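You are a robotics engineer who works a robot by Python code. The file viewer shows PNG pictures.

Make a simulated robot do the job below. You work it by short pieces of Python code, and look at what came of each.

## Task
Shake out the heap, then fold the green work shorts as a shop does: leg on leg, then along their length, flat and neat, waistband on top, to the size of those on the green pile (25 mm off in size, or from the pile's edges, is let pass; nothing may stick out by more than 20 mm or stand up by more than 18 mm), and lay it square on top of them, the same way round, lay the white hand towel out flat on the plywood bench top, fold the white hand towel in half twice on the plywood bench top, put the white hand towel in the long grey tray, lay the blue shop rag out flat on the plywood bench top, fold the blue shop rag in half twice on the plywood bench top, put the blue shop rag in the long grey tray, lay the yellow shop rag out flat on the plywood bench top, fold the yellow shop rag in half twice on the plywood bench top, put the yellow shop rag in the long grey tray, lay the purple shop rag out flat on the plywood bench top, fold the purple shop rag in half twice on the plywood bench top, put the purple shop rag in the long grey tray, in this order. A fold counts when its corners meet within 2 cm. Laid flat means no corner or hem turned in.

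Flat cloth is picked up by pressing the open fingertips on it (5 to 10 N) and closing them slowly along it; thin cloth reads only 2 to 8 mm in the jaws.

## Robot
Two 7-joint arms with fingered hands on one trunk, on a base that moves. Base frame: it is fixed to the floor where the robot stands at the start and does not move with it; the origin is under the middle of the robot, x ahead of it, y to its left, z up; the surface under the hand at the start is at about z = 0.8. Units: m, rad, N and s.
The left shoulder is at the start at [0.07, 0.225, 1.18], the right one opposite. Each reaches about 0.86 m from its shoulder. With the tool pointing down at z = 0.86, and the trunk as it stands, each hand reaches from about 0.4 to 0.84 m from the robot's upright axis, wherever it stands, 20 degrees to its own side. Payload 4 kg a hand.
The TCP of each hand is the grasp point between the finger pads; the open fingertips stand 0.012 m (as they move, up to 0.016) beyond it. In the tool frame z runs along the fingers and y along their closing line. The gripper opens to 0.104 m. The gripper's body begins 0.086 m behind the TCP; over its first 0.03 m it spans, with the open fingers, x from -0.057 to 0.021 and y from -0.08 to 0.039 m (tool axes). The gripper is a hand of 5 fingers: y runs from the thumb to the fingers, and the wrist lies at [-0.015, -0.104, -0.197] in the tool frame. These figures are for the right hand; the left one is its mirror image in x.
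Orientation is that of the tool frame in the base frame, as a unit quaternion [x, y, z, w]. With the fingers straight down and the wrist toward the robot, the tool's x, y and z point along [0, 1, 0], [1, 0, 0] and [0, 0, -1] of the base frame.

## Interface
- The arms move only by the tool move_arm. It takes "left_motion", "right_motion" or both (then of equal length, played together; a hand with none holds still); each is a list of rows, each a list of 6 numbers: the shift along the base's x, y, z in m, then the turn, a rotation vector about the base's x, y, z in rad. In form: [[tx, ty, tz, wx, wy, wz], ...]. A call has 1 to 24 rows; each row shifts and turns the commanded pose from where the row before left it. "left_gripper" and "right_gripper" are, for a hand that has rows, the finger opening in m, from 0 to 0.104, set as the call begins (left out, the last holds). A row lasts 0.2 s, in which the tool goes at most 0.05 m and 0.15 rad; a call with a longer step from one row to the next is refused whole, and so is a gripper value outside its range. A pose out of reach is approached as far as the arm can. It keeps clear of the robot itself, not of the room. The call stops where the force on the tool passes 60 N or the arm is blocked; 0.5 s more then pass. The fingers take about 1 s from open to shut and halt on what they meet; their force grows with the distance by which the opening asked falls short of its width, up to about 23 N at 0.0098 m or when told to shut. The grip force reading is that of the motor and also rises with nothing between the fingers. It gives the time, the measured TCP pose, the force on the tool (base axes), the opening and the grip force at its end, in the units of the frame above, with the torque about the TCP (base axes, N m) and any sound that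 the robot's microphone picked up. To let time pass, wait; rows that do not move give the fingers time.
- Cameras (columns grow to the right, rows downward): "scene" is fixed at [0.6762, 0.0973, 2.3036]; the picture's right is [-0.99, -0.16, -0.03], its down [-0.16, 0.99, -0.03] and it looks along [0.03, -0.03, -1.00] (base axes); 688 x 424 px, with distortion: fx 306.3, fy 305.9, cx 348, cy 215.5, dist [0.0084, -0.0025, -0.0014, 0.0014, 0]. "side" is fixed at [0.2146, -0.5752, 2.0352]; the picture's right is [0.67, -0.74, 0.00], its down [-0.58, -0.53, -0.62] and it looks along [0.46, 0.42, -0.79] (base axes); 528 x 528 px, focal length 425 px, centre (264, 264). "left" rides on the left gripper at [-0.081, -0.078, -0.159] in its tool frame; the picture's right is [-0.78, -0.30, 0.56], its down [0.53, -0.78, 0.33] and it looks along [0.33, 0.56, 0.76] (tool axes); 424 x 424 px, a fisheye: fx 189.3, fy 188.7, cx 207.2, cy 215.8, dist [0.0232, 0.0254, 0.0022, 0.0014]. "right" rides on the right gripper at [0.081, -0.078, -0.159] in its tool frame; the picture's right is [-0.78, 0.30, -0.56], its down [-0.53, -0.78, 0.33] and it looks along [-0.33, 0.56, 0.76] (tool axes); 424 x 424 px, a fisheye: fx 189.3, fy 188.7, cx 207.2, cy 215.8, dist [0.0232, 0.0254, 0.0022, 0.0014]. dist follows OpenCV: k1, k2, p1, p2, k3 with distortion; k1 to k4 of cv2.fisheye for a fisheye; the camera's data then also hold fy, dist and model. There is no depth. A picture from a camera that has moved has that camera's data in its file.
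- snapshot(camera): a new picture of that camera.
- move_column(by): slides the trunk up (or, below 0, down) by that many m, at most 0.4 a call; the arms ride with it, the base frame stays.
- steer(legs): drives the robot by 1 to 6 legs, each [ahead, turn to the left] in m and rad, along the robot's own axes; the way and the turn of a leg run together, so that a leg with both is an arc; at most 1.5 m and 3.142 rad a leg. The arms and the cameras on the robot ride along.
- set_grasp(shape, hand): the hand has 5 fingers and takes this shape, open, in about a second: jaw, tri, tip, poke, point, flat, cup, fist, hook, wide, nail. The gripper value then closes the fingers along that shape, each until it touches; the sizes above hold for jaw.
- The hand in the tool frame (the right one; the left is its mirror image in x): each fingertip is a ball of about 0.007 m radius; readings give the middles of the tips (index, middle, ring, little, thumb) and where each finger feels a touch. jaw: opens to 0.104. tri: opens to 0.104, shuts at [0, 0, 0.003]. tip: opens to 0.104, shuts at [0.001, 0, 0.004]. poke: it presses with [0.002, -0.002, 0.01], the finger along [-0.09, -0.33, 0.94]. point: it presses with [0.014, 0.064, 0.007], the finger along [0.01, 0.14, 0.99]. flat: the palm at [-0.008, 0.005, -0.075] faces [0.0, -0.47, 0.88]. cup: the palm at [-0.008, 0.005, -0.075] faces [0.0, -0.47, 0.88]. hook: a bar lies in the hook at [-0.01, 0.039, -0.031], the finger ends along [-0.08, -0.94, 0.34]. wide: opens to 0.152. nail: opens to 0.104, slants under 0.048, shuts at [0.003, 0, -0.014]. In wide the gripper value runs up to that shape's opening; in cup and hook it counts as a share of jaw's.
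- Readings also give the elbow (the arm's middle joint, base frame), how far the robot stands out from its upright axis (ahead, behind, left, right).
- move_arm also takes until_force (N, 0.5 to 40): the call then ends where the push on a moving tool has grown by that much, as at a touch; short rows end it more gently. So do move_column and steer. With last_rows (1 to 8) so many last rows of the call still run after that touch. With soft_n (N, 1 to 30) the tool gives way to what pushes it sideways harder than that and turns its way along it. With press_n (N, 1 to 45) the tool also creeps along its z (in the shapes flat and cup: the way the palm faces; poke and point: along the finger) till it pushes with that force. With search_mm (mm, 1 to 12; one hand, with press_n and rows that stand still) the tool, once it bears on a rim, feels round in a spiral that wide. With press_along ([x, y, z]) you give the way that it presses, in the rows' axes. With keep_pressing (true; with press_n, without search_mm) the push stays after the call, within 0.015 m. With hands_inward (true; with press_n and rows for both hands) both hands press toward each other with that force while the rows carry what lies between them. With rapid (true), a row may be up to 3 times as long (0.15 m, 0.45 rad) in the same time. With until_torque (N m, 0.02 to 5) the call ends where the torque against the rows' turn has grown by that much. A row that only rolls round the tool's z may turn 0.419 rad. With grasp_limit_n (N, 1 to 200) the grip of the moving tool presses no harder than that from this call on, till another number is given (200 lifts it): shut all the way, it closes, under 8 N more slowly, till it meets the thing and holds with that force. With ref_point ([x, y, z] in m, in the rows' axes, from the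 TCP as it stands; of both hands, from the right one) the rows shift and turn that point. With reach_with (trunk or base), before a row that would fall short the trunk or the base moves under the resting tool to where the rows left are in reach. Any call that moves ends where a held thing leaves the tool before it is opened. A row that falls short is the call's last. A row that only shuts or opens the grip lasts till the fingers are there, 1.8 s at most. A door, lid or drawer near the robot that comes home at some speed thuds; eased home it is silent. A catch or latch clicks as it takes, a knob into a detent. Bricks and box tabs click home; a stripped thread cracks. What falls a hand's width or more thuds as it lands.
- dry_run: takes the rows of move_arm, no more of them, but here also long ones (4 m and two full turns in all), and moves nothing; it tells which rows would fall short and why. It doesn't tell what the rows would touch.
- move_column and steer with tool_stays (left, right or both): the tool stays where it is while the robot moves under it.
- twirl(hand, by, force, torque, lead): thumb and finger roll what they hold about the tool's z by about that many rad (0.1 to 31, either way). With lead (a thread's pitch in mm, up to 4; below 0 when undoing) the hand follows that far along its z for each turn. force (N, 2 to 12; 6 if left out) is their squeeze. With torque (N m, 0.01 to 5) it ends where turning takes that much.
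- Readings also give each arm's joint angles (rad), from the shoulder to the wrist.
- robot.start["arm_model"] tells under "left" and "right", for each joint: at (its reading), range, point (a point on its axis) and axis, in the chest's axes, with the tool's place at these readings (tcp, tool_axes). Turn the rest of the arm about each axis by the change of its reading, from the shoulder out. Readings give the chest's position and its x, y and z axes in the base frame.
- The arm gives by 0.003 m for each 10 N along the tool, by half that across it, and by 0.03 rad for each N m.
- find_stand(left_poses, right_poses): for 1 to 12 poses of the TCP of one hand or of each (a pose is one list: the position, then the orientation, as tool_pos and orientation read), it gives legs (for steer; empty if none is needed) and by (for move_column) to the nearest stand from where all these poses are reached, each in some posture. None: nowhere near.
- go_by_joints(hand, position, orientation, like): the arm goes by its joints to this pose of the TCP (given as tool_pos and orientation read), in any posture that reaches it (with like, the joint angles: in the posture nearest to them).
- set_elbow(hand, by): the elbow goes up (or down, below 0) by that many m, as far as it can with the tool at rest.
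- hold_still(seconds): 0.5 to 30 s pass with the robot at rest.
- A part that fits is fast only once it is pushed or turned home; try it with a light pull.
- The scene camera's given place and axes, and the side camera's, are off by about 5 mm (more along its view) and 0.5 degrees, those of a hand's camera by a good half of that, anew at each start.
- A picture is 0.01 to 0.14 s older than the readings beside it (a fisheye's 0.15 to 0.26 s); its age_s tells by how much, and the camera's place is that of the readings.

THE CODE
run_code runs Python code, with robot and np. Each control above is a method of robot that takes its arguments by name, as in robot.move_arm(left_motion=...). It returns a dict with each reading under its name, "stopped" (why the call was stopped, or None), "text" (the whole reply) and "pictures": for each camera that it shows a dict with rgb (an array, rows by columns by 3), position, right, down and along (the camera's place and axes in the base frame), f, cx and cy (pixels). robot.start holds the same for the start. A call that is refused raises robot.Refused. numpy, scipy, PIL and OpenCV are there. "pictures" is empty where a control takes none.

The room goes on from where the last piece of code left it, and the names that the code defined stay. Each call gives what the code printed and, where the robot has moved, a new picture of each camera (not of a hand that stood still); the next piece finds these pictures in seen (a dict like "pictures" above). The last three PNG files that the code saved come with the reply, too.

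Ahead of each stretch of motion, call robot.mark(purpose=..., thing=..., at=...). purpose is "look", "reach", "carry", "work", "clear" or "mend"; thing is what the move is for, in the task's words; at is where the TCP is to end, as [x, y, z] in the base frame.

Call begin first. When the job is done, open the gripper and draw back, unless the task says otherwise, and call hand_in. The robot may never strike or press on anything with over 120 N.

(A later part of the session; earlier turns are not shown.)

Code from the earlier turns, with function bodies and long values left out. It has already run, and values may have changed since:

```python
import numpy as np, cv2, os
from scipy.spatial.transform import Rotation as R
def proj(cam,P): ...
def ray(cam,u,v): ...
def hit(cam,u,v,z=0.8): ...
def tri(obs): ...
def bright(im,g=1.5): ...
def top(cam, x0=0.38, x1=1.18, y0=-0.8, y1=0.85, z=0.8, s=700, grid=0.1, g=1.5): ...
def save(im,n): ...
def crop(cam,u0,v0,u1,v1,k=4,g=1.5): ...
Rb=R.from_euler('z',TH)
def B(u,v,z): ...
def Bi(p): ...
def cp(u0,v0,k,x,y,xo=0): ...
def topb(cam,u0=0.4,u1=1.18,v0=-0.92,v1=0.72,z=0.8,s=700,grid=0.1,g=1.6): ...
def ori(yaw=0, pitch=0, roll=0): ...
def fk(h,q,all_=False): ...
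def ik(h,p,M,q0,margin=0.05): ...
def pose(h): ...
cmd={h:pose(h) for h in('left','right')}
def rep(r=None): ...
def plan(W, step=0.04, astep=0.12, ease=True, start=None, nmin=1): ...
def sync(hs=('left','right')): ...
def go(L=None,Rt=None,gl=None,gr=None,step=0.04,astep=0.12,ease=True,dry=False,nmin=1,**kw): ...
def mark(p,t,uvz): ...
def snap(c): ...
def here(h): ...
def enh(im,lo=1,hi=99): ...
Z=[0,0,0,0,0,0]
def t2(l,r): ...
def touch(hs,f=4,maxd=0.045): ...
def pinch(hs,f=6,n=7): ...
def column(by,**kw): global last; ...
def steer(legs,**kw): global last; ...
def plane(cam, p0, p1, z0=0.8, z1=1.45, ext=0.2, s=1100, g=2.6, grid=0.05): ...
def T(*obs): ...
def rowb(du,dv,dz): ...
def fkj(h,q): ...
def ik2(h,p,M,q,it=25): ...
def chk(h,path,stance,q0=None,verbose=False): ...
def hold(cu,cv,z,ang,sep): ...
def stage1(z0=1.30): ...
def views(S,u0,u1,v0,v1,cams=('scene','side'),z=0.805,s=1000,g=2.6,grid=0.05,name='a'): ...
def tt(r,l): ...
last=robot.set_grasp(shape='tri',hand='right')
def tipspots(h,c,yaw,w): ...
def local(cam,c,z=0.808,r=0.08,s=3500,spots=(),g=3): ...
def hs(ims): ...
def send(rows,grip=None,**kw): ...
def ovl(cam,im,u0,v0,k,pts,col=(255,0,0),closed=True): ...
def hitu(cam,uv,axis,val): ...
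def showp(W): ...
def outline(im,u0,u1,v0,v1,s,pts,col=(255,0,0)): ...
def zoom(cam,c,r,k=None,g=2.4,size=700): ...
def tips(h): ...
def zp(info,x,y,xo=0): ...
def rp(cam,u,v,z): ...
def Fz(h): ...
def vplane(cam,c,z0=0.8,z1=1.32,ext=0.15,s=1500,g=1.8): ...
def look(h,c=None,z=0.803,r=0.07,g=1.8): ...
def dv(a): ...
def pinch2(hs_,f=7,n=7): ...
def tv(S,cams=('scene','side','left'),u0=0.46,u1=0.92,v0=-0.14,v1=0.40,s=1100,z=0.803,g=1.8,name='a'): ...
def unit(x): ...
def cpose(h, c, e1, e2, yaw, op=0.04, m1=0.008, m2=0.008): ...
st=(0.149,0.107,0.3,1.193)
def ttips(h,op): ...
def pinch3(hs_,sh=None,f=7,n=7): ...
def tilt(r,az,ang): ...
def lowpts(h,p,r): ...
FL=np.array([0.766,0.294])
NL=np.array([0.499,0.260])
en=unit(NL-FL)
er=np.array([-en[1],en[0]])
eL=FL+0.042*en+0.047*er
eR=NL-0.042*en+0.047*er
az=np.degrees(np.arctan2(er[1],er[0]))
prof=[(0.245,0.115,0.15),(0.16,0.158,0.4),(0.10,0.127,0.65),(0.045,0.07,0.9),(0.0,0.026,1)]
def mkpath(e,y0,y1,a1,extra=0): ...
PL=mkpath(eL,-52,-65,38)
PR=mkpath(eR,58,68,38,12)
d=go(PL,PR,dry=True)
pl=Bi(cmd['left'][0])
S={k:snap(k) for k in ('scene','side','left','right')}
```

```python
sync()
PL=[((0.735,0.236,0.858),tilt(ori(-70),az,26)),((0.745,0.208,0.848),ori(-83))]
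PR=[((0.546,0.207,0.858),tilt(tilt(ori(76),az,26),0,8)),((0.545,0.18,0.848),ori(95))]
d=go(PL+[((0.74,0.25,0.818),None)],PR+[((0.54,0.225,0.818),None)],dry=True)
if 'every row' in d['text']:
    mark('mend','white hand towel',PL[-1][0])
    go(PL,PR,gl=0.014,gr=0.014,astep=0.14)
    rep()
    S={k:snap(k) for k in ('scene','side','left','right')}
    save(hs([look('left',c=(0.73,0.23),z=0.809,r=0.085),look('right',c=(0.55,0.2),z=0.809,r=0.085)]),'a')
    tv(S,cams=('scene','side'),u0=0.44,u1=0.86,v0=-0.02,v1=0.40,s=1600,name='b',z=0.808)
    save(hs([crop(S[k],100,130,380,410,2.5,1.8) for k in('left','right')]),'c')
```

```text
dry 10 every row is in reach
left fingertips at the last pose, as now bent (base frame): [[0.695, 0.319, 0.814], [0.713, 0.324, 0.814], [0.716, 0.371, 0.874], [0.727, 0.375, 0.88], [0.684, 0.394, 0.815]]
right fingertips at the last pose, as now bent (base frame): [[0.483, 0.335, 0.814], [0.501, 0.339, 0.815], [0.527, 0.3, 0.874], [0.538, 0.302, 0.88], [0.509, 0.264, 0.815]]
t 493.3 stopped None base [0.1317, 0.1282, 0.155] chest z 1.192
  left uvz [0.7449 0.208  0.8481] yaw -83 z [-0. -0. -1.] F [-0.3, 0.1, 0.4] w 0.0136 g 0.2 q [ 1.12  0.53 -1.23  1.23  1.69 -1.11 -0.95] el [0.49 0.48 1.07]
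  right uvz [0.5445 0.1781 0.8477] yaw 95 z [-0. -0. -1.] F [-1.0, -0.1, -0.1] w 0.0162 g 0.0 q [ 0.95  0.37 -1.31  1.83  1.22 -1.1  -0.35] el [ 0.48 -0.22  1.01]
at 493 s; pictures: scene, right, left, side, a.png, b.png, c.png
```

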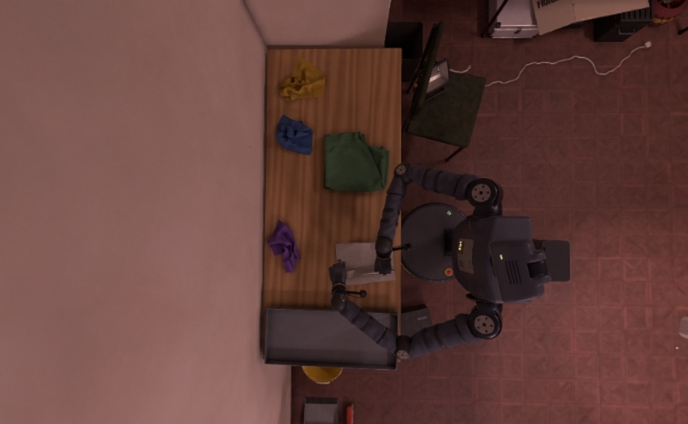

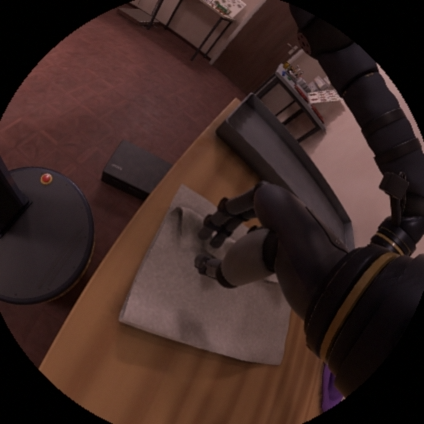

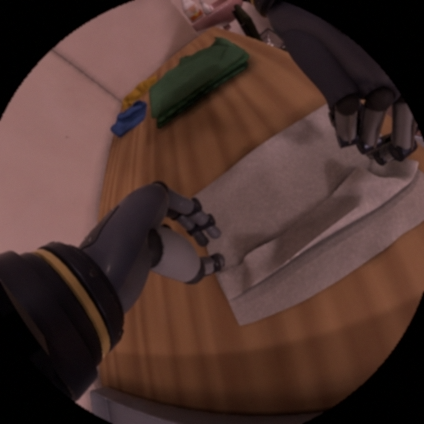

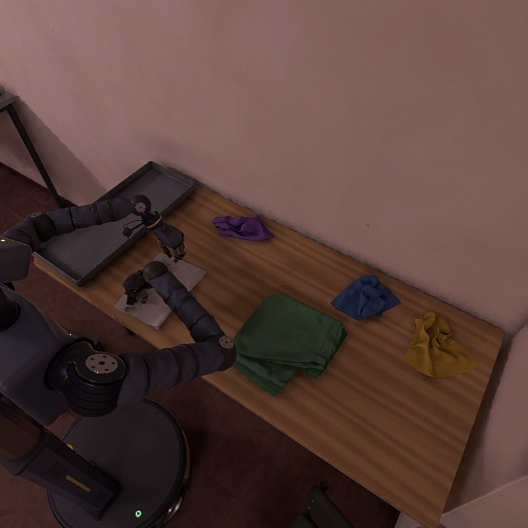

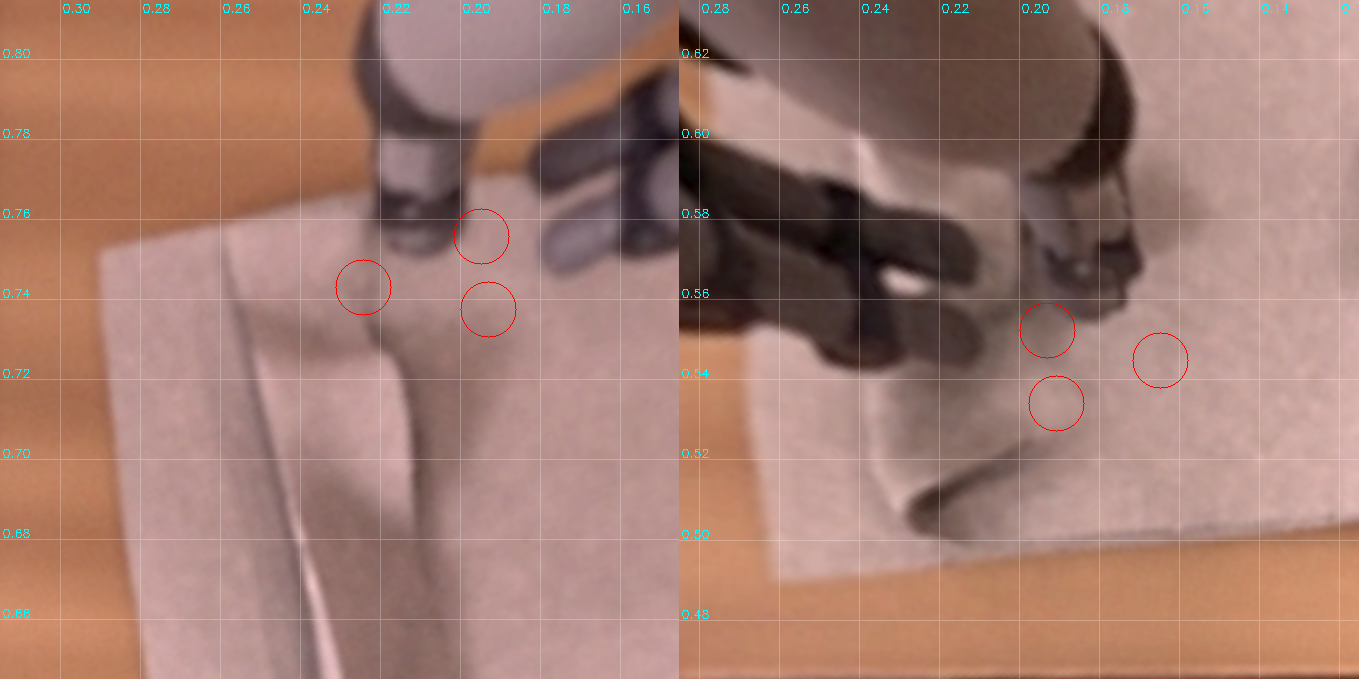

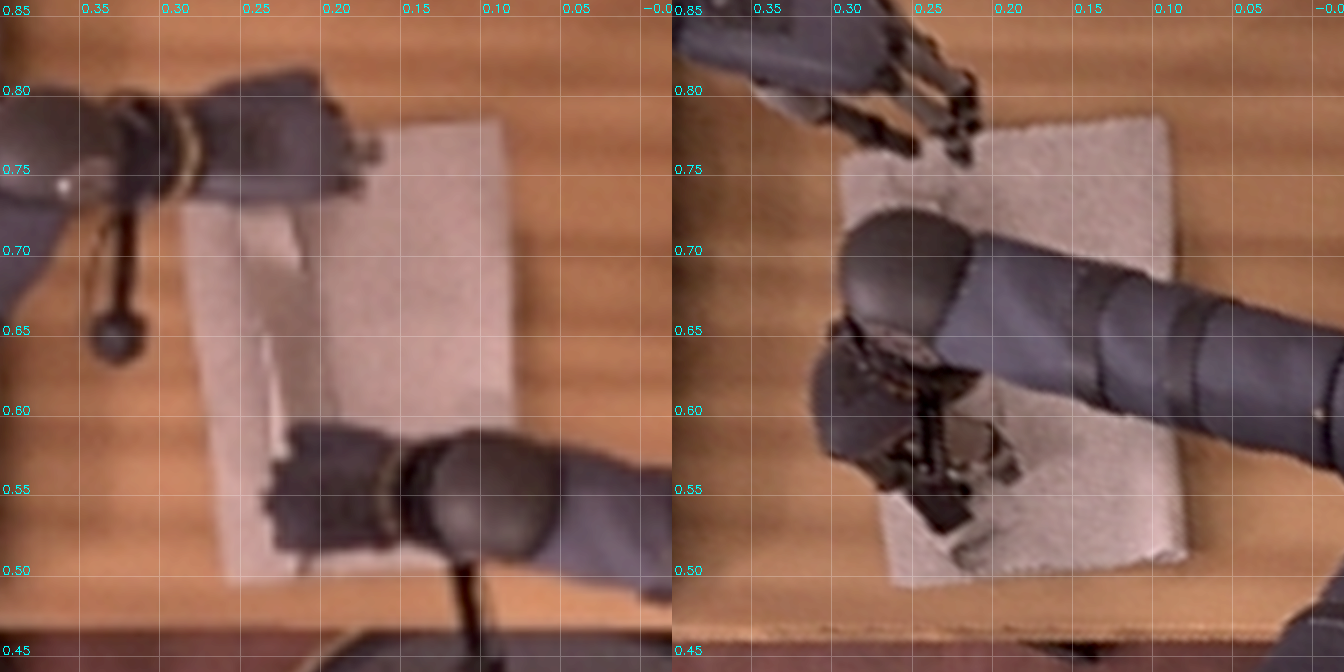

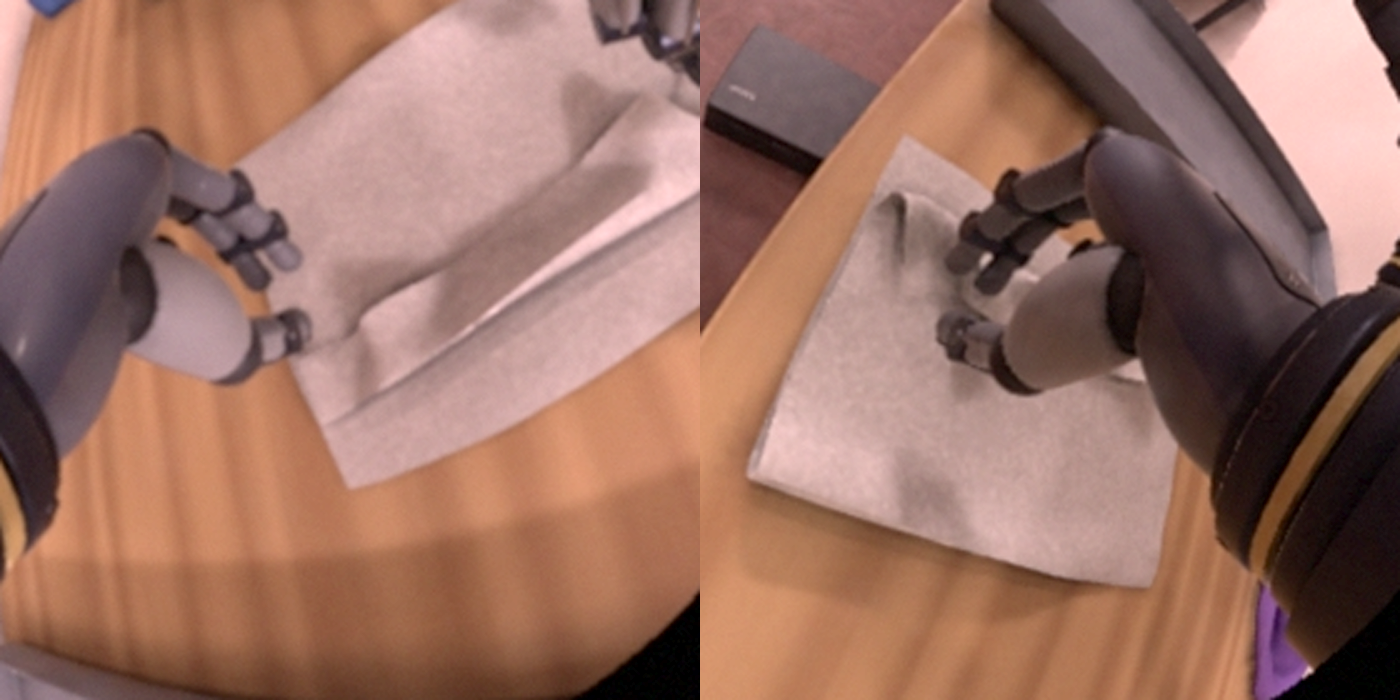

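```python
for nm,px in (('nearwave',(635,97)),('farwave',(360,312)),('farwave2',(385,295)),('mid',(500,228)),('farcorner',(300,352))):
    u,v=100+px[0]/2.5,130+px[1]/2.5
    print(nm,[Bi(hit(S['left'],u,v,z)).round(3).tolist() for z in (0.808,0.815,0.822,0.829)])
ims=[zoom(S['left'],(0.72,0.23,0.812),50,g=1.8,size=600)[0],zoom(S['left'],(0.56,0.21,0.812),50,g=1.8,size=600)[0],zoom(S['right'],(0.54,0.21,0.812),50,g=1.8,size=600)[0]]
save(hs(ims),'a')
save(hs([zoom(S['side'],(0.63,0.2,0.812),50,g=1.8,size=800)[0],zoom(S['scene'],(0.63,0.2,0.812),34,g=1.8,size=800)[0]]),'b')
print(last['left_fingertips'],last['right_fingertips'])
```

```text
nearwave [[0.568, 0.18, 0.808], [0.571, 0.184, 0.815], [0.574, 0.187, 0.822], [0.578, 0.19, 0.829]]
farwave [[0.725, 0.214, 0.808], [0.723, 0.217, 0.815], [0.72, 0.219, 0.822], [0.718, 0.221, 0.829]]
farwave2 [[0.711, 0.212, 0.808], [0.709, 0.214, 0.815], [0.707, 0.216, 0.822], [0.705, 0.219, 0.829]]
mid [[0.652, 0.206, 0.808], [0.652, 0.208, 0.815], [0.653, 0.211, 0.822], [0.653, 0.213, 0.829]]
farcorner [[0.76, 0.222, 0.808], [0.756, 0.224, 0.815], [0.753, 0.226, 0.822], [0.749, 0.228, 0.829]]
[[-0.0091, 0.0142, 0.0042], [0.0092, 0.0146, 0.0035], [0.025, -0.0067, -0.0551], [0.0357, -0.008, -0.0621], [0.0001, -0.0163, 0.0028]] [[0.0092, 0.0134, 0.0026], [-0.009, 0.014, 0.0042], [-0.0253, -0.0071, -0.0546], [-0.036, -0.0082, -0.0618], [0.0007, -0.0135, 0.0026]]
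at 493 s; pictures: a.png, b.png
```

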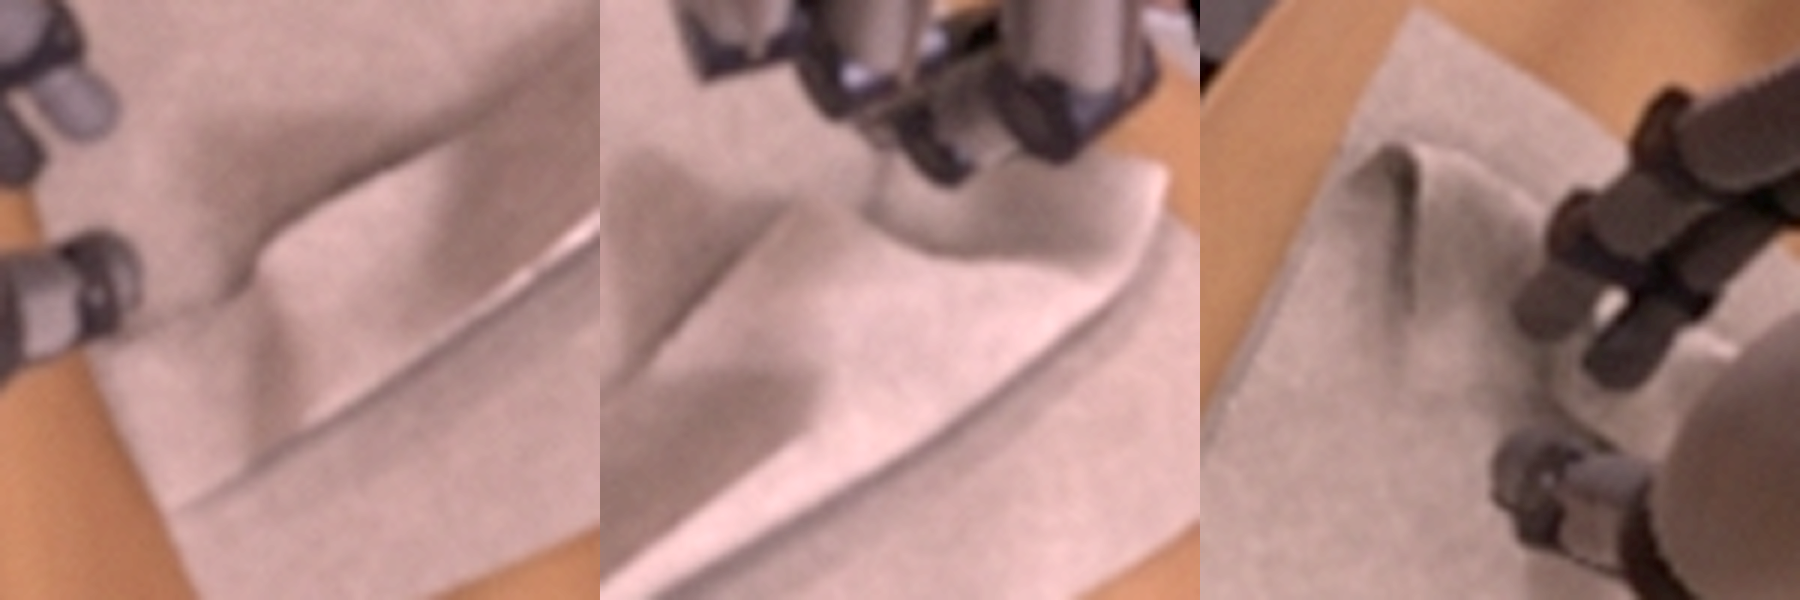

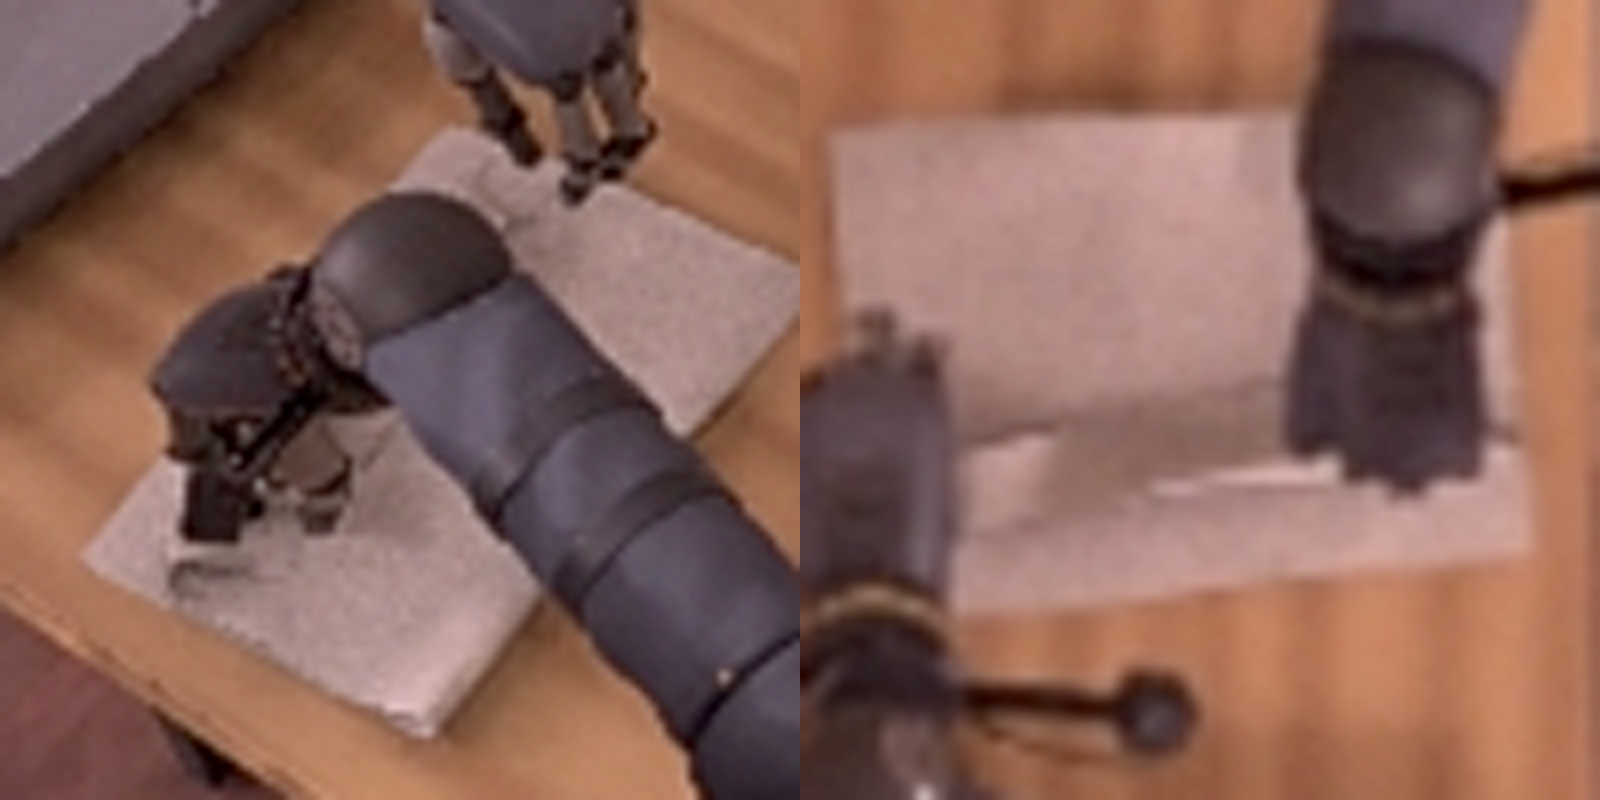

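```python
rL=ori(-83,-20);rR=ori(97,25)
def at_tip(p,r,t): return tuple(np.array(p)-(Rb.inv()*r).apply(t))
tL=(0,0.037,0.004);tR=(0,-0.037,0.0028)
farp=[(0.194,0.8158),(0.213,0.8158),(0.224,0.822),(0.236,0.834),(0.255,0.838),(0.275,0.83),(0.295,0.826)]
nearp=[(0.163,0.8158),(0.185,0.8158),(0.198,0.822),(0.213,0.835),(0.233,0.84),(0.255,0.832),(0.277,0.826)]
PL=[(at_tip((0.714-0.127*(v-0.217),v,z),rL,tL),rL) for v,z in farp]
PR=[(at_tip((0.580-0.127*(v-0.187),v,z),rR,tR),rR) for v,z in nearp]
up=lambda w,dz:((w[0][0],w[0][1],w[0][2]+dz),w[1])
d=go([up(PL[0],0.018)]+PL,[up(PR[0],0.018)]+PR,dry=True)
if 'every row' in d['text']:
    mark('mend','white hand towel',PL[0][0])
    go([up(PL[0],0.018),PL[0]],[up(PR[0],0.018),PR[0]],gl=0.06,gr=0.06,step=0.015,astep=0.14)
    rep();print(tips('left').round(4),tips('right').round(4))
    S={k:snap(k) for k in ('scene','side','left','right')}
    save(hs([crop(S[k],100,130,380,410,2.5,1.8) for k in('left','right')]),'a')
```

```text
dry 9 every row is in reach
left fingertips at the last pose, as now bent (base frame): [[0.637, 0.415, 0.834], [0.655, 0.42, 0.834], [0.67, 0.424, 0.897], [0.681, 0.425, 0.904], [0.638, 0.444, 0.845]]
right fingertips at the last pose, as now bent (base frame): [[0.5, 0.399, 0.848], [0.517, 0.404, 0.847], [0.544, 0.366, 0.891], [0.556, 0.365, 0.897], [0.514, 0.377, 0.836]]
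t 495.0 stopped None base [0.1317, 0.1282, 0.155] chest z 1.192
  left uvz [0.7127 0.2256 0.8326] yaw -83 z [-0.05  0.34 -0.94] F [0.7, 0.2, -0.2] w 0.0581 g 0.1 q [ 1.2   0.5  -1.4   1.34  1.44 -1.25 -0.66] el [0.5  0.47 1.09]
  right uvz [0.5799 0.193  0.8348] yaw 97 z [-0.06  0.42 -0.91] F [0.1, 0.7, 0.5] w 0.0584 g 0.0 q [ 0.72  0.41 -1.1   1.61  1.66 -0.86 -1.  ] el [ 0.44 -0.24  0.97]
[[0.7075 0.1913 0.8164]
 [0.7257 0.1939 0.8162]
 [0.7393 0.2163 0.8865]
 [0.7501 0.2164 0.8935]
 [0.7087 0.2623 0.843 ]] [[0.5672 0.2274 0.847 ]
 [0.5851 0.2292 0.846 ]
 [0.6088 0.1666 0.8811]
 [0.6199 0.1639 0.8871]
 [0.5835 0.1602 0.8164]]
at 495 s; pictures: scene, right, left, side, a.png
```

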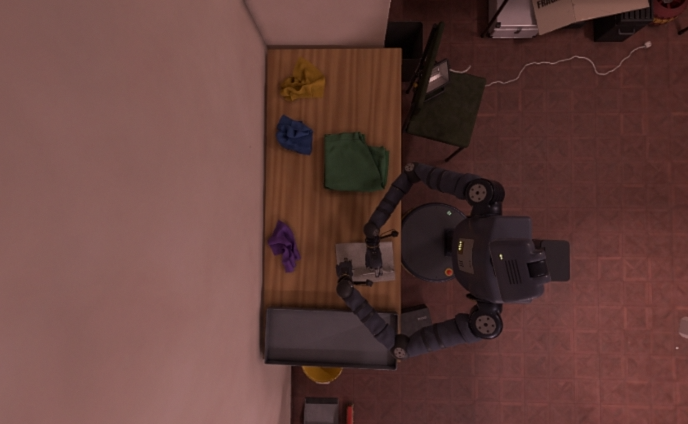

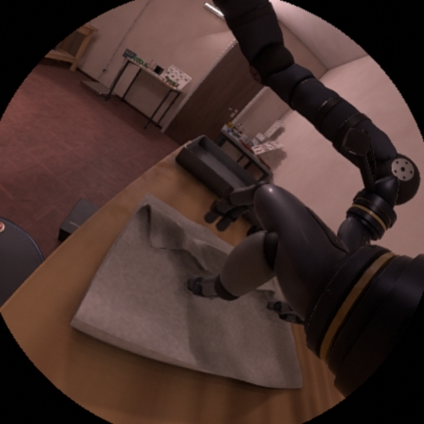

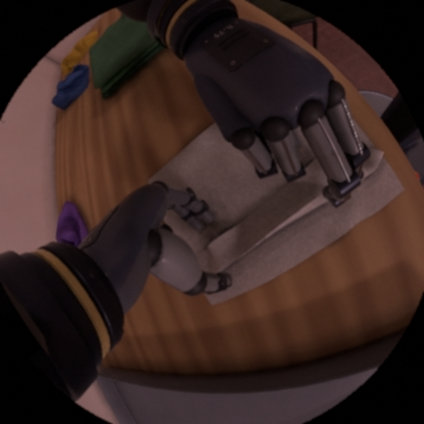

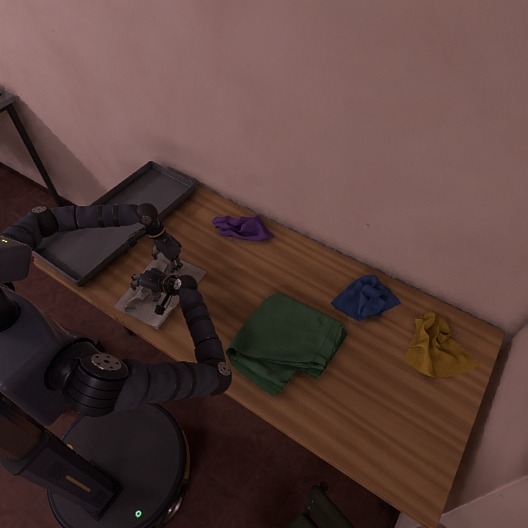

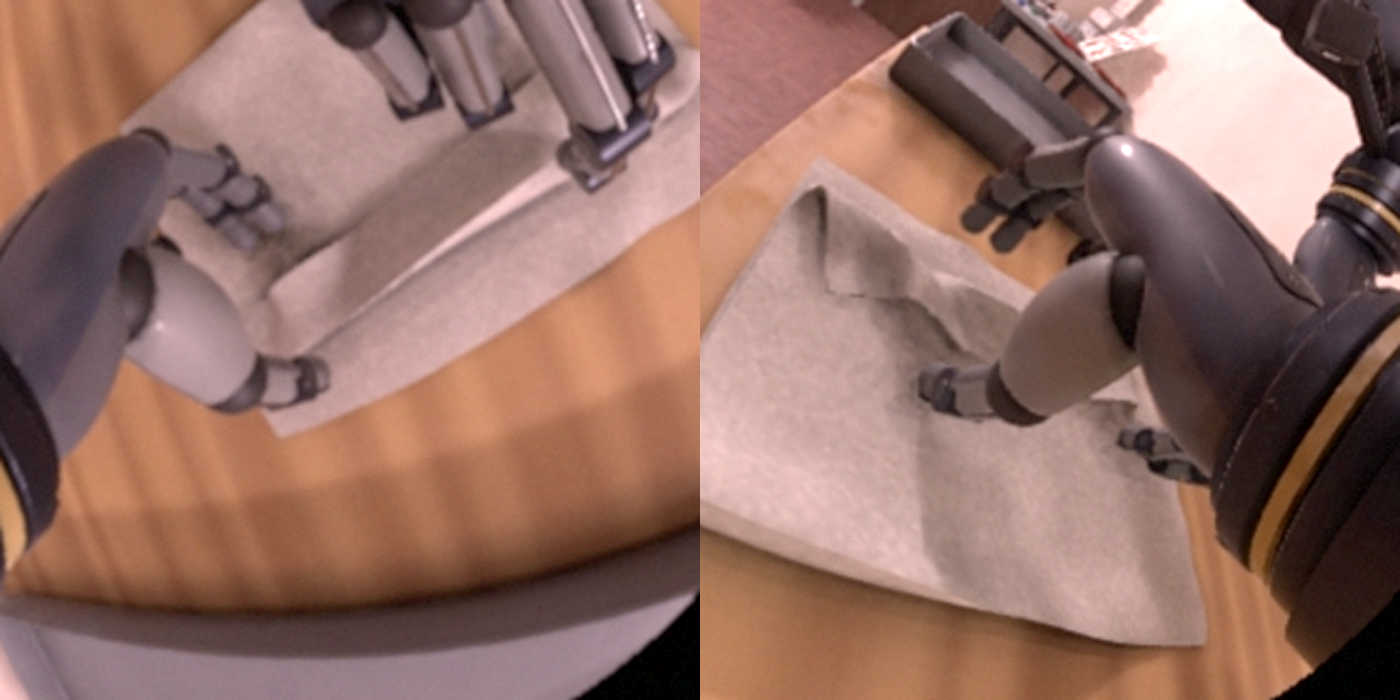

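```python
farp=[(0.213,0.8165),(0.224,0.823),(0.236,0.835),(0.255,0.839),(0.275,0.831),(0.297,0.826)]
nearp=[(0.184,0.8175),(0.197,0.824),(0.212,0.837),(0.233,0.842),(0.255,0.833),(0.279,0.826)]
PL=[(at_tip((0.712-0.127*(v-0.217),v,z),rL,tL),rL) for v,z in farp]
PR=[(at_tip((0.570-0.16*(v-0.187),v,z),rR,tR),rR) for v,z in nearp]
mark('mend','white hand towel',PL[-1][0])
go(PL,PR,step=0.012)
rep()
S={k:snap(k) for k in ('scene','side','left','right')}
save(hs([crop(S[k],100,130,380,410,2.5,1.8) for k in('left','right')]),'a')
tv(S,cams=('scene','side'),u0=0.44,u1=0.86,v0=-0.02,v1=0.40,s=1600,name='b',z=0.808)
```

```text
t 497.9 stopped None base [0.1317, 0.1282, 0.155] chest z 1.1922
  left uvz [0.6961 0.3296 0.8423] yaw -83 z [-0.05  0.34 -0.94] F [-0.5, 0.0, -0.5] w 0.0581 g 0.1 q [ 1.18  0.75 -1.37  1.45  1.52 -1.26 -0.81] el [0.46 0.54 1.1 ]
  right uvz [0.5515 0.3102 0.8446] yaw 97 z [-0.05  0.42 -0.91] F [-0.9, -0.3, 0.1] w 0.0584 g 0.0 q [ 0.78  0.14 -1.23  1.51  1.44 -0.76 -0.76] el [ 0.46 -0.15  0.96]
at 498 s; pictures: scene, right, left, side, a.png, b.png
```

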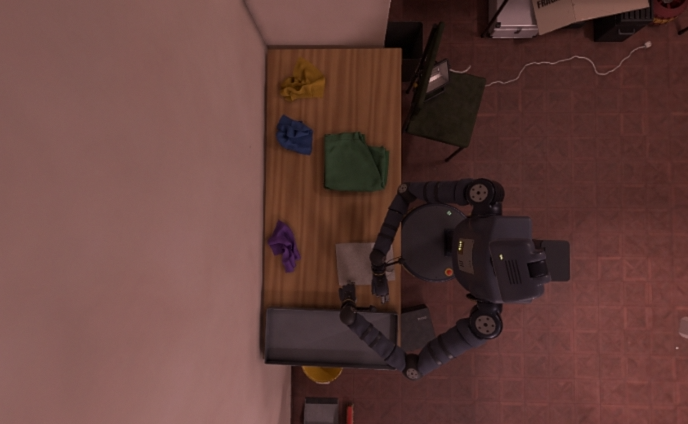

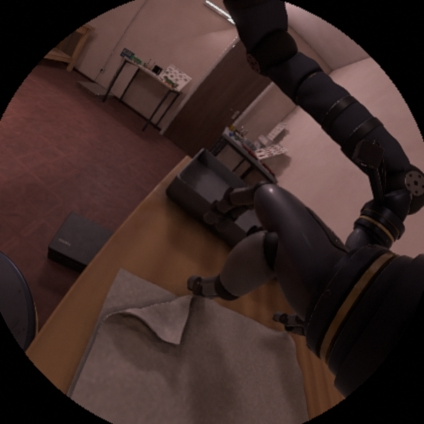

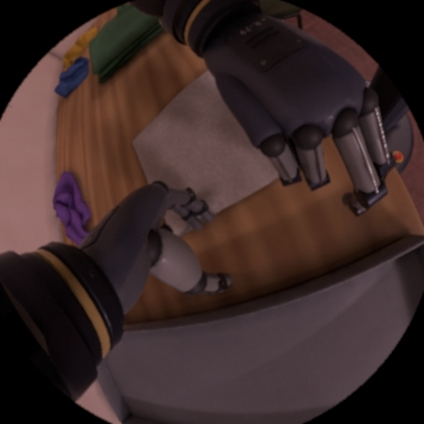

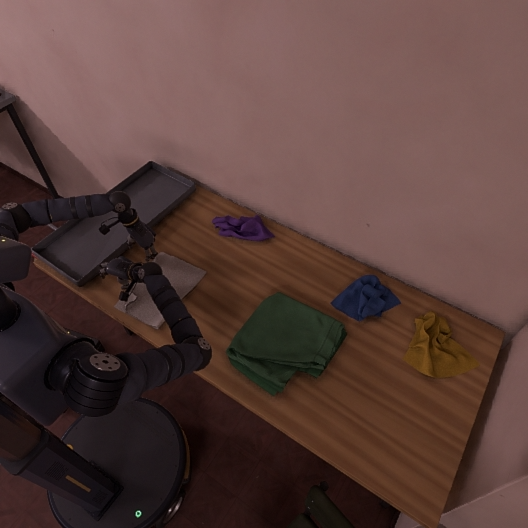

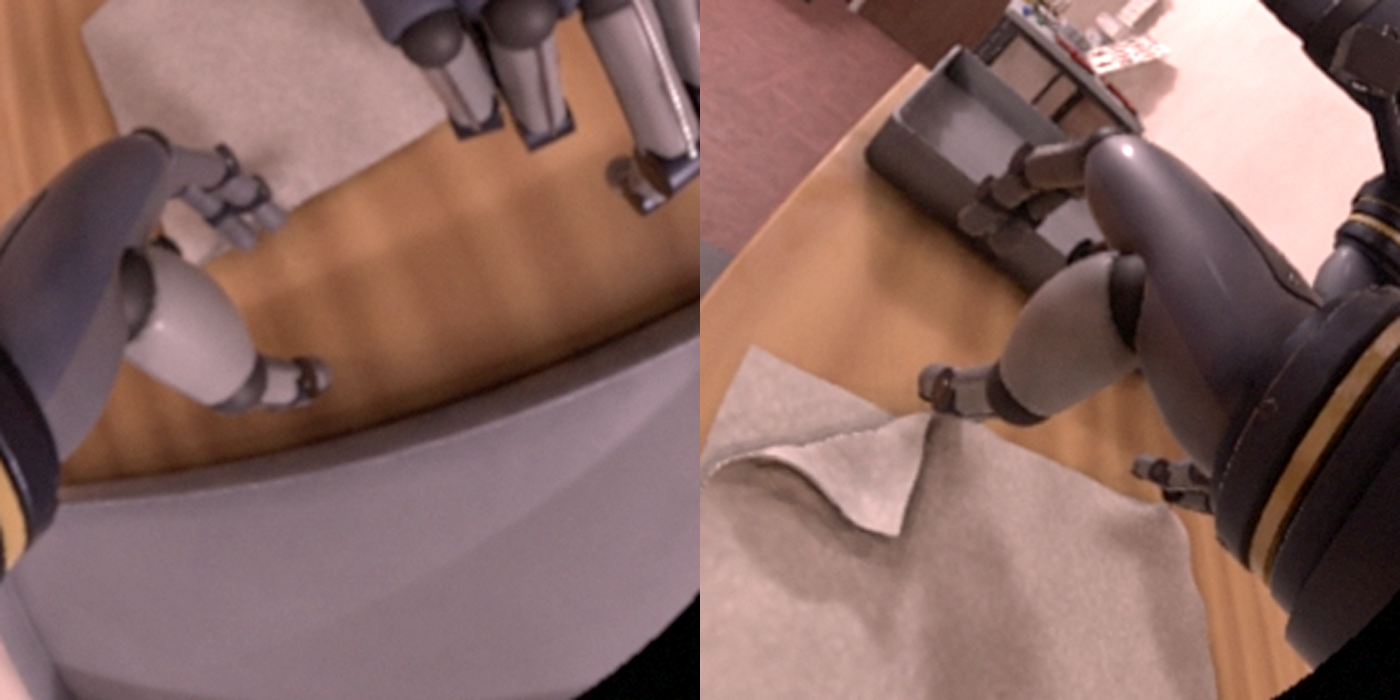

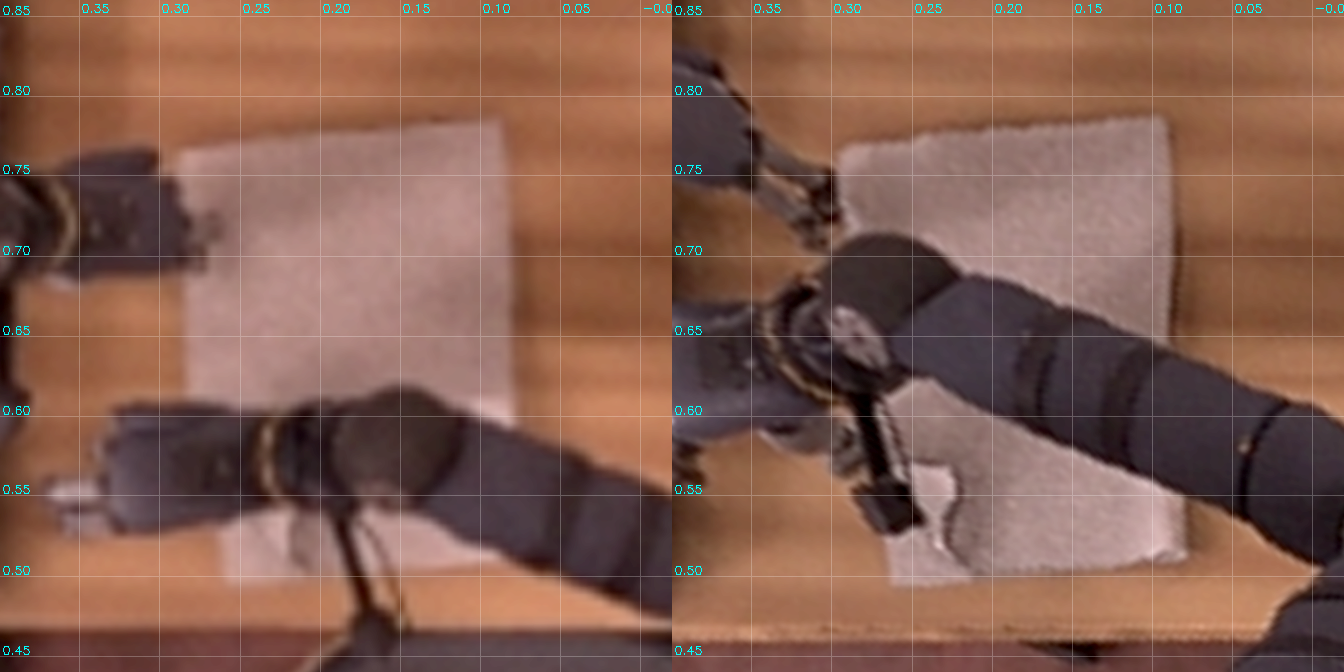

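```python
im1,i1=zoom(S['right'],(0.545,0.225,0.812),75,g=1.8,size=700);im2,i2=zoom(S['side'],(0.545,0.225,0.812),22,g=1.8,size=700)
save(hs([im1,im2]),'a')
c=lambda x,y:(100+(x-700)/2.5,130+y/2.5)
for nm,px in (('tip',(898,536)),('hingefar',(935,415)),('hingenear',(706,468)),('kink',(785,455)),('NL',(750,346))):
    print(nm,[Bi(hit(S['right'],*c(*px),z)).round(3).tolist() for z in (0.803,0.81,0.817,0.824,0.831)])
print([Bi(hit(S['side'],*proj(S['side'],B(0.568,0.226,0.808)[None])[0],z)).round(3).tolist() for z in (0.81,0.817,0.824,0.831)])
print(Bi(S['right']['position']))
```

```text
tip [[0.57, 0.226, 0.803], [0.567, 0.223, 0.81], [0.563, 0.22, 0.817], [0.559, 0.217, 0.824], [0.555, 0.214, 0.831]]
hingefar [[0.575, 0.284, 0.803], [0.571, 0.278, 0.81], [0.567, 0.273, 0.817], [0.563, 0.267, 0.824], [0.559, 0.262, 0.831]]
hingenear [[0.501, 0.216, 0.803], [0.5, 0.214, 0.81], [0.5, 0.211, 0.817], [0.499, 0.209, 0.824], [0.499, 0.206, 0.831]]
kink [[0.522, 0.234, 0.803], [0.52, 0.231, 0.81], [0.519, 0.228, 0.817], [0.517, 0.224, 0.824], [0.516, 0.221, 0.831]]
NL [[0.493, 0.265, 0.803], [0.493, 0.26, 0.81], [0.493, 0.255, 0.817], [0.492, 0.251, 0.824], [0.492, 0.246, 0.831]]
[[0.567, 0.225, 0.81], [0.565, 0.22, 0.817], [0.562, 0.215, 0.824], [0.56, 0.211, 0.831]]
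[0.48879029 0.16328966 0.9547    ]
at 498 s; pictures: a.png
```

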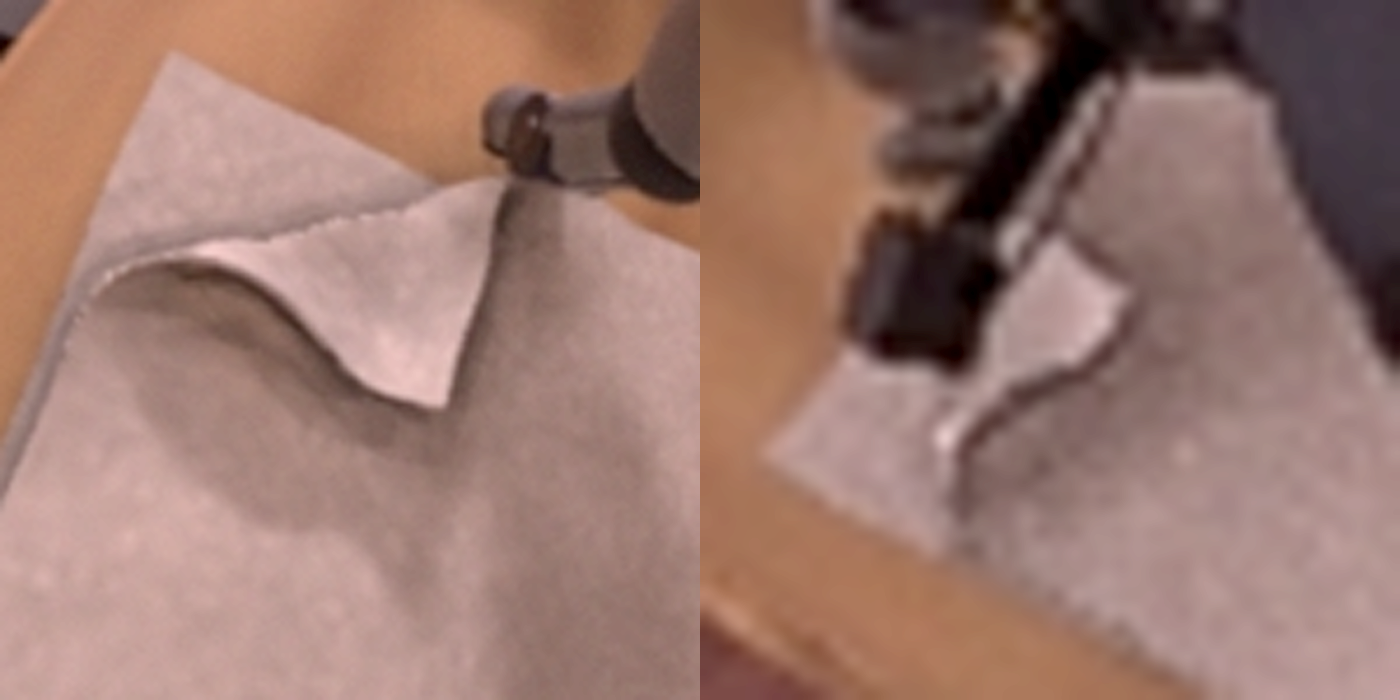

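```python
sync(['right'])
pts=[(0.553,0.272,0.848),(0.55,0.205,0.848),(0.549,0.188,0.83),(0.548,0.195,0.8185),(0.545,0.222,0.8185),(0.535,0.236,0.829),(0.521,0.251,0.837),(0.504,0.268,0.833),(0.489,0.284,0.826)]
PR=[(at_tip(p,rR,tR),rR) for p in pts]
d=go(None,PR,dry=True)
if 'every row' in d['text']:
    mark('mend','white hand towel',PR[-1][0])
    go(None,PR,step=0.015)
    rep()
    S={k:snap(k) for k in ('scene','side','left','right')}
    save(hs([crop(S[k],60,130,340,410,2.5,1.8) for k in('left','right')]),'a')
    tv(S,cams=('scene','side','right'),u0=0.44,u1=0.82,v0=0.02,v1=0.36,s=1600,name='b',z=0.808)
```

```text
dry 8 every row is in reach
right fingertips at the last pose, as now bent (base frame): [[0.414, 0.416, 0.856], [0.431, 0.421, 0.856], [0.464, 0.363, 0.891], [0.476, 0.362, 0.897], [0.441, 0.352, 0.825]]
t 502.3 stopped None base [0.1317, 0.1282, 0.155] chest z 1.1923
  left uvz [0.6962 0.3299 0.8421] yaw -83 z [-0.05  0.34 -0.94] F [-0.3, 0.1, 0.5] w 0.0581 g 0.1 q [ 1.18  0.75 -1.37  1.45  1.52 -1.26 -0.81] el [0.46 0.54 1.1 ]
  right uvz [0.4852 0.3167 0.8439] yaw 97 z [-0.05  0.42 -0.91] F [0.0, 0.8, -0.4] w 0.0587 g 0.1 q [ 0.72  0.18 -1.3   1.71  1.21 -0.72 -0.53] el [ 0.44 -0.16  0.95]
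at 502 s; pictures: scene, right, side, a.png, b.png
```

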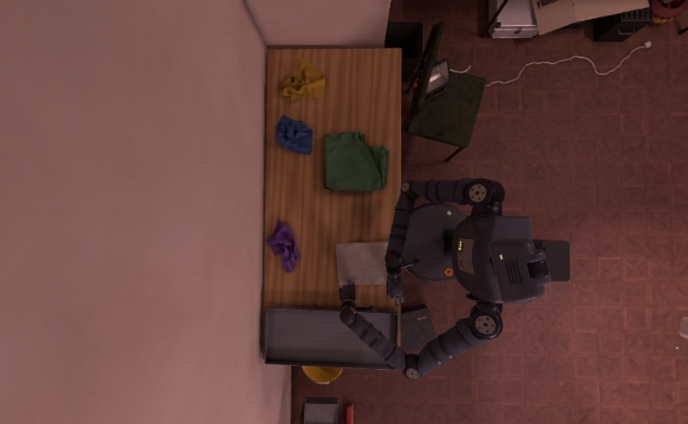

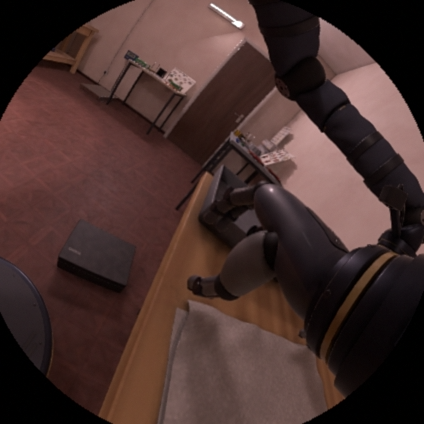

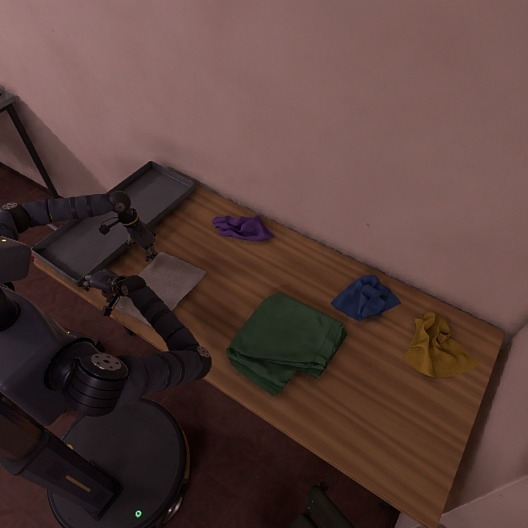

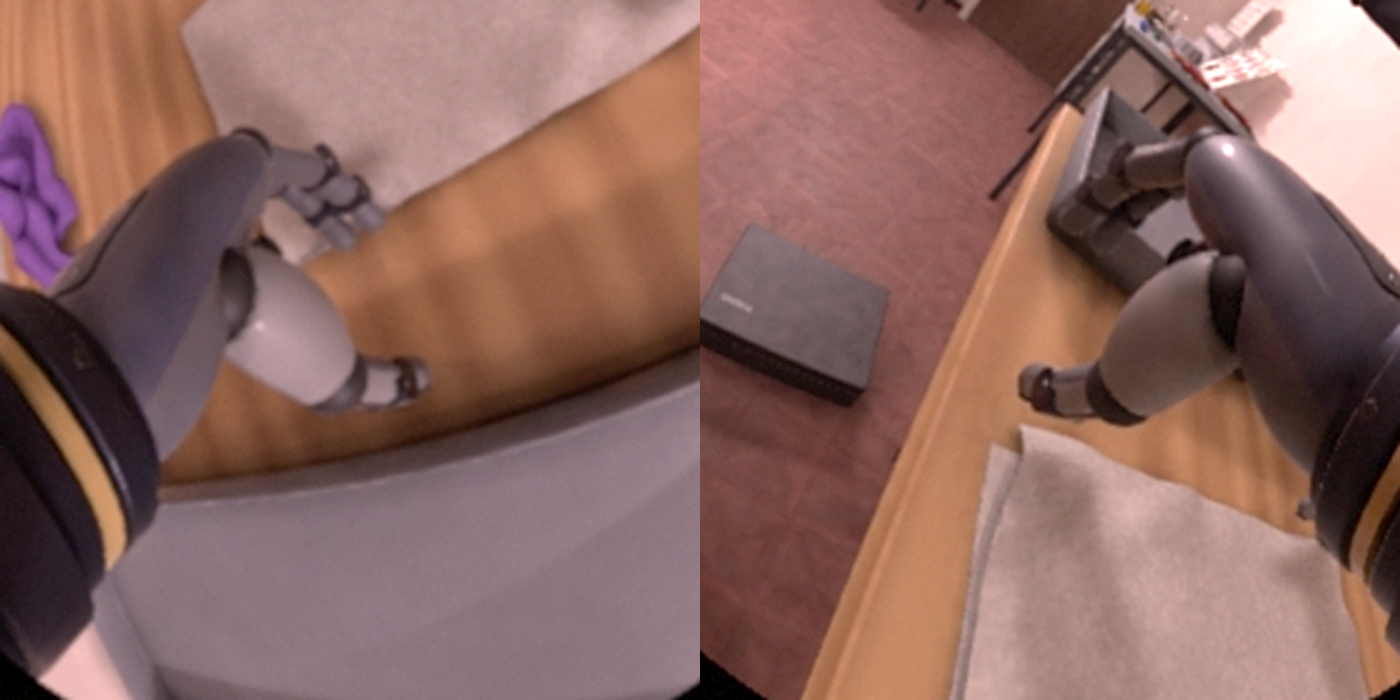

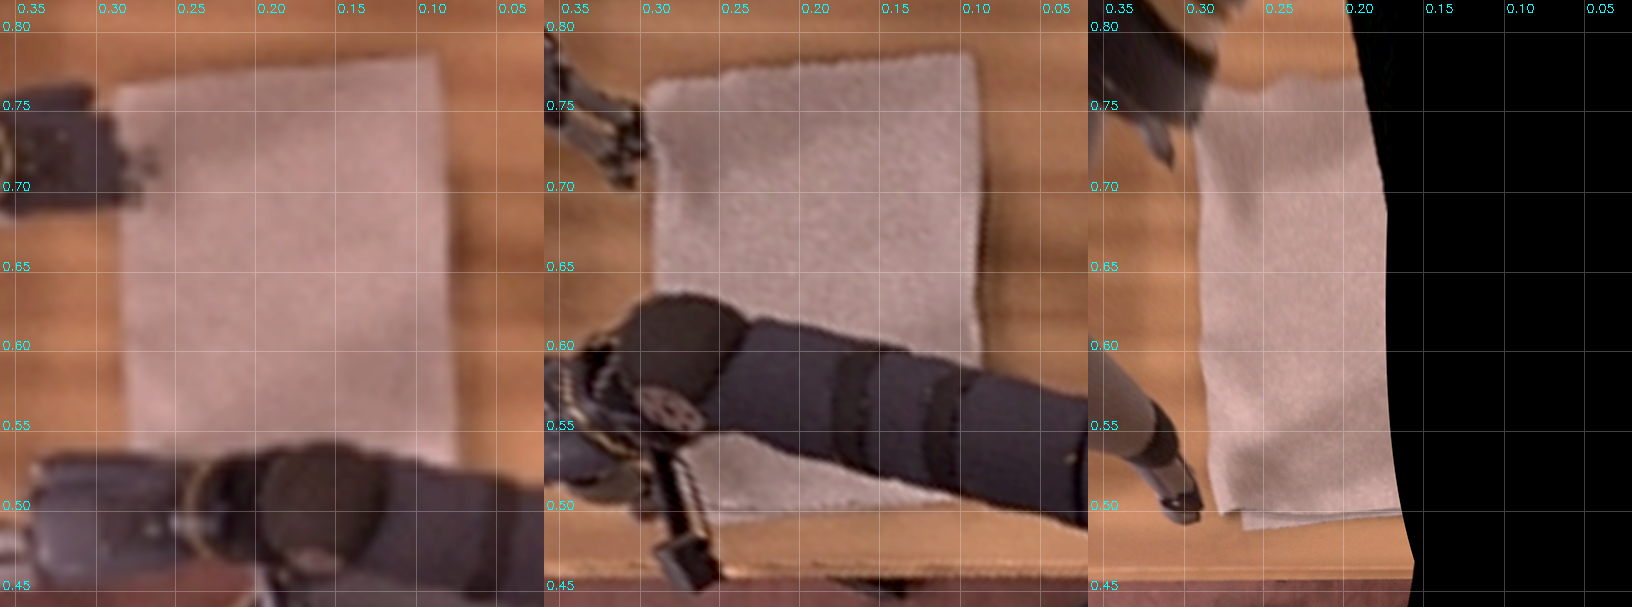

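```python
sync()
def drytxt(L,Rt,**k):
    import io,contextlib
    with contextlib.redirect_stdout(io.StringIO()): d=go(L,Rt,dry=True,**k)
    return d['text'].split('\nleft fingertips')[0].split('\nright fingertips')[0][:330]
for y,ro in ((0,0),(8,0),(12,0),(16,0),(20,0),(24,0),(8,6),(0,10)):
    L=[((0.68,0.32,0.87),ori(-60)),((0.63,0.26,0.845),ori(5-y,0,-ro)),((0.63,0.26,0.816),None)]
    Rt=[((0.52,0.2,0.87),ori(70,10)),((0.645,0.103,0.845),ori(5+y,0,ro)),((0.645,0.103,0.816),None)]
    print(y,ro,drytxt(L,Rt))
```

```text
0 0 every row is in reach
8 0 every row is in reach
12 0 every row is in reach
16 0 every row is in reach
20 0 every row is in reach
24 0 every row is in reach
8 6 every row is in reach
0 10 every row is in reach
at 502 s; pictures: scene, side
```

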